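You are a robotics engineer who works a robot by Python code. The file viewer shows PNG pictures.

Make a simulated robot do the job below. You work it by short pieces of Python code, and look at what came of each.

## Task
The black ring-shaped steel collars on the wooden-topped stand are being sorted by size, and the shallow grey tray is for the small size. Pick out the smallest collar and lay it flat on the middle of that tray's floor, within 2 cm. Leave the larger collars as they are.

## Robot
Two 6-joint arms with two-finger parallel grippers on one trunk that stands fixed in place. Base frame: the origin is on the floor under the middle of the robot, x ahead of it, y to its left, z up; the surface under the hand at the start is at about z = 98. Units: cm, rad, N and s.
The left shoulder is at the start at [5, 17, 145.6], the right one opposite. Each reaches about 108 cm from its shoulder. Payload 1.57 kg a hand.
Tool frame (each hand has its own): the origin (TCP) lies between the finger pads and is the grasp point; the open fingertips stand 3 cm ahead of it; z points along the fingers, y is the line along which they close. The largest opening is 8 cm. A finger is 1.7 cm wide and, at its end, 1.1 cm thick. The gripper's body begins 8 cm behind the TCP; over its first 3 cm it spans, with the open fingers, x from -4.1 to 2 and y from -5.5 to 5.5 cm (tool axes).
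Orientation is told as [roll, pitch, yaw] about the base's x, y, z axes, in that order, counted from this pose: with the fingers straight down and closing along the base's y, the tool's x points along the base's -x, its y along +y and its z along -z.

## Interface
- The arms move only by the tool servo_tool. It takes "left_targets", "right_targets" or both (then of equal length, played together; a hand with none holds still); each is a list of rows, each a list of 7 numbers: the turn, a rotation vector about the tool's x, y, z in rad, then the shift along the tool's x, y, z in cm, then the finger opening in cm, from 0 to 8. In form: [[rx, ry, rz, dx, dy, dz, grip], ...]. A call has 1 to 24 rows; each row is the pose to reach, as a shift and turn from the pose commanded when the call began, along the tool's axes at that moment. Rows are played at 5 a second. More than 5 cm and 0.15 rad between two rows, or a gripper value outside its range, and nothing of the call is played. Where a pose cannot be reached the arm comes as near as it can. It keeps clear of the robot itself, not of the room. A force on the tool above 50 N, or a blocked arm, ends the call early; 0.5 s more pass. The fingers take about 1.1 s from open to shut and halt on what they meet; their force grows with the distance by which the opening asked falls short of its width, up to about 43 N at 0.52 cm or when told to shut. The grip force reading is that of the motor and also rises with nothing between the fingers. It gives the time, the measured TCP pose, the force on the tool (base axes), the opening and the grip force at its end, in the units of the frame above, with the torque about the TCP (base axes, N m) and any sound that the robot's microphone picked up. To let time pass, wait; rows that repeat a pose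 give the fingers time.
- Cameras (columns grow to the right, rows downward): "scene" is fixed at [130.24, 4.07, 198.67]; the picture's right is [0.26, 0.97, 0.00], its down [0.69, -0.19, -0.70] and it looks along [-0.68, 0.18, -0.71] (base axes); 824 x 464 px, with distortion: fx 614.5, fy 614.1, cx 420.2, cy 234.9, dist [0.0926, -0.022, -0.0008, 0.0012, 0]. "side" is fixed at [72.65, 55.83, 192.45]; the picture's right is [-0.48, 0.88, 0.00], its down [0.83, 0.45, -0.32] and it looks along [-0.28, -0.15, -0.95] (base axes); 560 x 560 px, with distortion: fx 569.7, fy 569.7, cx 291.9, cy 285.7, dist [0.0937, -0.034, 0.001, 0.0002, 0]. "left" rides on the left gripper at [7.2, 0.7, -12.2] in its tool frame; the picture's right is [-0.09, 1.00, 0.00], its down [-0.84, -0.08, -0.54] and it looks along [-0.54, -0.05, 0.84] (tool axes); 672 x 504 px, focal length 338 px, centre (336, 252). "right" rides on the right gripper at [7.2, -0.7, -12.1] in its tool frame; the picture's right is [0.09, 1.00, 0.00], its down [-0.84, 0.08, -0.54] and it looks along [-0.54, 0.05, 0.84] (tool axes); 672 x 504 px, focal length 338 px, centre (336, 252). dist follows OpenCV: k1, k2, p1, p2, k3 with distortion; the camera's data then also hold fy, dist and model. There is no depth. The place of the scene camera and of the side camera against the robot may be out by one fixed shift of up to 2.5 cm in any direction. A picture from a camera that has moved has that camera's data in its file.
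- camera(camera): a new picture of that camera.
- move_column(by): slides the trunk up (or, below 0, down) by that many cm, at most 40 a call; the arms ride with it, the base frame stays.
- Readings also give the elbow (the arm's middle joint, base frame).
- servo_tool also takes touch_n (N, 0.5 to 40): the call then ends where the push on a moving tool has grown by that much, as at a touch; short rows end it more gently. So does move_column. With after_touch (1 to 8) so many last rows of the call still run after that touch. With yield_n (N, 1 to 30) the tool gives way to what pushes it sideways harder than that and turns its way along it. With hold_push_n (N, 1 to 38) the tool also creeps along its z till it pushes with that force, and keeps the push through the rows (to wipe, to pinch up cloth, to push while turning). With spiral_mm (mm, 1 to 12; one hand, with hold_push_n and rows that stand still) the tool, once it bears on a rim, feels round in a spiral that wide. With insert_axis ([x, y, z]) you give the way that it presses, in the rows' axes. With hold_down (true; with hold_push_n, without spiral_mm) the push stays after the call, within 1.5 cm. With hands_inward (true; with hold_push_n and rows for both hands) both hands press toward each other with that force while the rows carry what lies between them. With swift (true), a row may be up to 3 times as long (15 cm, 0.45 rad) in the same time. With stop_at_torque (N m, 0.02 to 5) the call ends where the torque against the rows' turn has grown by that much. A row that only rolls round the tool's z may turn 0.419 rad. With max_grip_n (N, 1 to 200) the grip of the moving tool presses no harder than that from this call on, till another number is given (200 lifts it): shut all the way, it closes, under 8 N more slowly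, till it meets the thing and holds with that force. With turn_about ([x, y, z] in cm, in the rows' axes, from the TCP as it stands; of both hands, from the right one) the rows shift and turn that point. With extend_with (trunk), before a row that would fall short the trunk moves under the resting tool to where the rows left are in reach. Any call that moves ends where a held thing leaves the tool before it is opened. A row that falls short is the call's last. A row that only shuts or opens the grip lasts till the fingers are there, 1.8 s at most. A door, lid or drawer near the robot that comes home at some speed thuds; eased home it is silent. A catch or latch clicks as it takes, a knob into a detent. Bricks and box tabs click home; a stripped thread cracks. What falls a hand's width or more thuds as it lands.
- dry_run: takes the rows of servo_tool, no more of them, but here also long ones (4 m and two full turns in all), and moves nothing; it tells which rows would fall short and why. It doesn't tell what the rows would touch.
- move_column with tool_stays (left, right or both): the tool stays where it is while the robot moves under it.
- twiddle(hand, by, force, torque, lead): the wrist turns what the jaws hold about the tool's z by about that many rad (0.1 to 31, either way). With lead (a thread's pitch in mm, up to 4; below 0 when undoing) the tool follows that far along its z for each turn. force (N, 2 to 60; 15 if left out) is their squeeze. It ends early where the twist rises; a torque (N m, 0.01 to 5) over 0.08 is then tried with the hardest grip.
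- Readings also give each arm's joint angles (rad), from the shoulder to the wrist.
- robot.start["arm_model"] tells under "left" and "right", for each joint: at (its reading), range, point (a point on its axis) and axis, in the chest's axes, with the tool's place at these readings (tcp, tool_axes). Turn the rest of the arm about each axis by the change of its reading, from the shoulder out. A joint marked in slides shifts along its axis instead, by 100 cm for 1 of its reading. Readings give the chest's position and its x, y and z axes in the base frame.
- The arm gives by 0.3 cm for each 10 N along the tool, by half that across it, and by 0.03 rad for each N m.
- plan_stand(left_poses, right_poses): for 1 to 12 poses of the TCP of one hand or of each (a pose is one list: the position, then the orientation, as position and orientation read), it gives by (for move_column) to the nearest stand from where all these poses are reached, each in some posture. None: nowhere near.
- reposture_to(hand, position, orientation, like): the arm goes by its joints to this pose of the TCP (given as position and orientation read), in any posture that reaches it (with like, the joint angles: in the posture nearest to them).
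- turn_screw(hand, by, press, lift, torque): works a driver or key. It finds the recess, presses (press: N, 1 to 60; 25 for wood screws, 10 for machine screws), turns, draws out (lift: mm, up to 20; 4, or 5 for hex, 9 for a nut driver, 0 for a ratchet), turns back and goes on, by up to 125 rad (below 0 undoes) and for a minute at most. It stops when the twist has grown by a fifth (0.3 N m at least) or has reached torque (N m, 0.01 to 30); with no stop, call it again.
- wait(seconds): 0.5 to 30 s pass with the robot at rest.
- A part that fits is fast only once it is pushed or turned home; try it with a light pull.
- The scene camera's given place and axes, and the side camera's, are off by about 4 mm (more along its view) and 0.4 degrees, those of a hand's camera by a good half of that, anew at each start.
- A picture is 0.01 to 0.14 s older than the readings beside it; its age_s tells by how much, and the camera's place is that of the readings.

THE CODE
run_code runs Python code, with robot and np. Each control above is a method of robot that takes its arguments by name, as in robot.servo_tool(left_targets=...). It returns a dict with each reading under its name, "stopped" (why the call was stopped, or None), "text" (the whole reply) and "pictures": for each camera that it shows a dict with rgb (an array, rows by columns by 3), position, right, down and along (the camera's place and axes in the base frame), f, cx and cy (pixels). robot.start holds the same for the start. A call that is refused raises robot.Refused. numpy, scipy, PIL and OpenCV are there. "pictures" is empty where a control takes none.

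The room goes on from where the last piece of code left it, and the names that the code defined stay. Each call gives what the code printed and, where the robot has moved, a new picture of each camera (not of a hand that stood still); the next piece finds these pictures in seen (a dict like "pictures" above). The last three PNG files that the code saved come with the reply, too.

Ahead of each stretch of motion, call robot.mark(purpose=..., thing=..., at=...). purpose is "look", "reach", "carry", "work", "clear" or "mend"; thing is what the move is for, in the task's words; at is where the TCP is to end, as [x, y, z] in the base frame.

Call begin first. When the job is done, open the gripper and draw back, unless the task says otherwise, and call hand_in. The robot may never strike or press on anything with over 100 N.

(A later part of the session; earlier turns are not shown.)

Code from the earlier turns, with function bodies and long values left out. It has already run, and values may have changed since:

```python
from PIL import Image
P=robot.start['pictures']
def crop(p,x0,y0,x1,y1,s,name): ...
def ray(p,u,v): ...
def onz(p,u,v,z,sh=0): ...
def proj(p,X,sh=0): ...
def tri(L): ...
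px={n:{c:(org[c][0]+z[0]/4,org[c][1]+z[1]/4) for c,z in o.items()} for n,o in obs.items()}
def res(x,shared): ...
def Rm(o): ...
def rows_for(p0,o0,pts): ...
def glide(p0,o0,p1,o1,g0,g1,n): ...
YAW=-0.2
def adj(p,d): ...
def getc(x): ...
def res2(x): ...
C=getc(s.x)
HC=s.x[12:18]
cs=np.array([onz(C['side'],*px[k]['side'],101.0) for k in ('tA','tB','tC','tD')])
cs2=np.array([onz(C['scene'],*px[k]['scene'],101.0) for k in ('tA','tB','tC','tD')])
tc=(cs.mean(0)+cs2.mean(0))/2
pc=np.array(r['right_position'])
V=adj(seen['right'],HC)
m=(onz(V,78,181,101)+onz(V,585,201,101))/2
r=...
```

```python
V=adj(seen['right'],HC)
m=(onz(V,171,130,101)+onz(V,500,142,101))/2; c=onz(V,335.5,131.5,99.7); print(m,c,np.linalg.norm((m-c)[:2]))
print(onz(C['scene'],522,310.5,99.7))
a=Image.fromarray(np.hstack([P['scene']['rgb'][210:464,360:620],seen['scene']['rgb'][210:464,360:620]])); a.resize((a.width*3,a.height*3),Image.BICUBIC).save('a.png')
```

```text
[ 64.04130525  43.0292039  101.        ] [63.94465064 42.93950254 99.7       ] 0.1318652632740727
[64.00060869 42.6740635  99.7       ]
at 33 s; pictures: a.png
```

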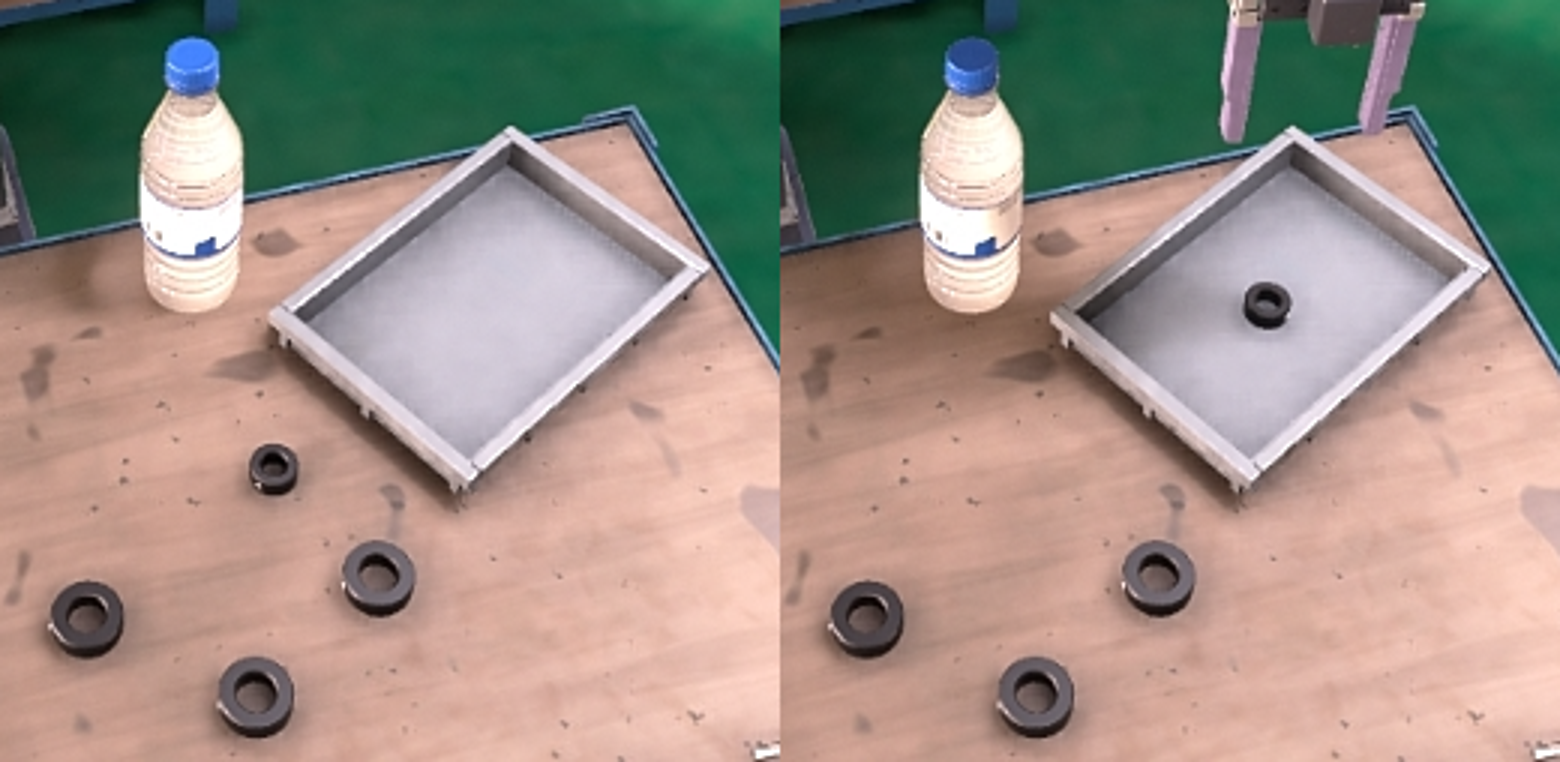

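Request:
hand_in()

```text
Handed in.
```

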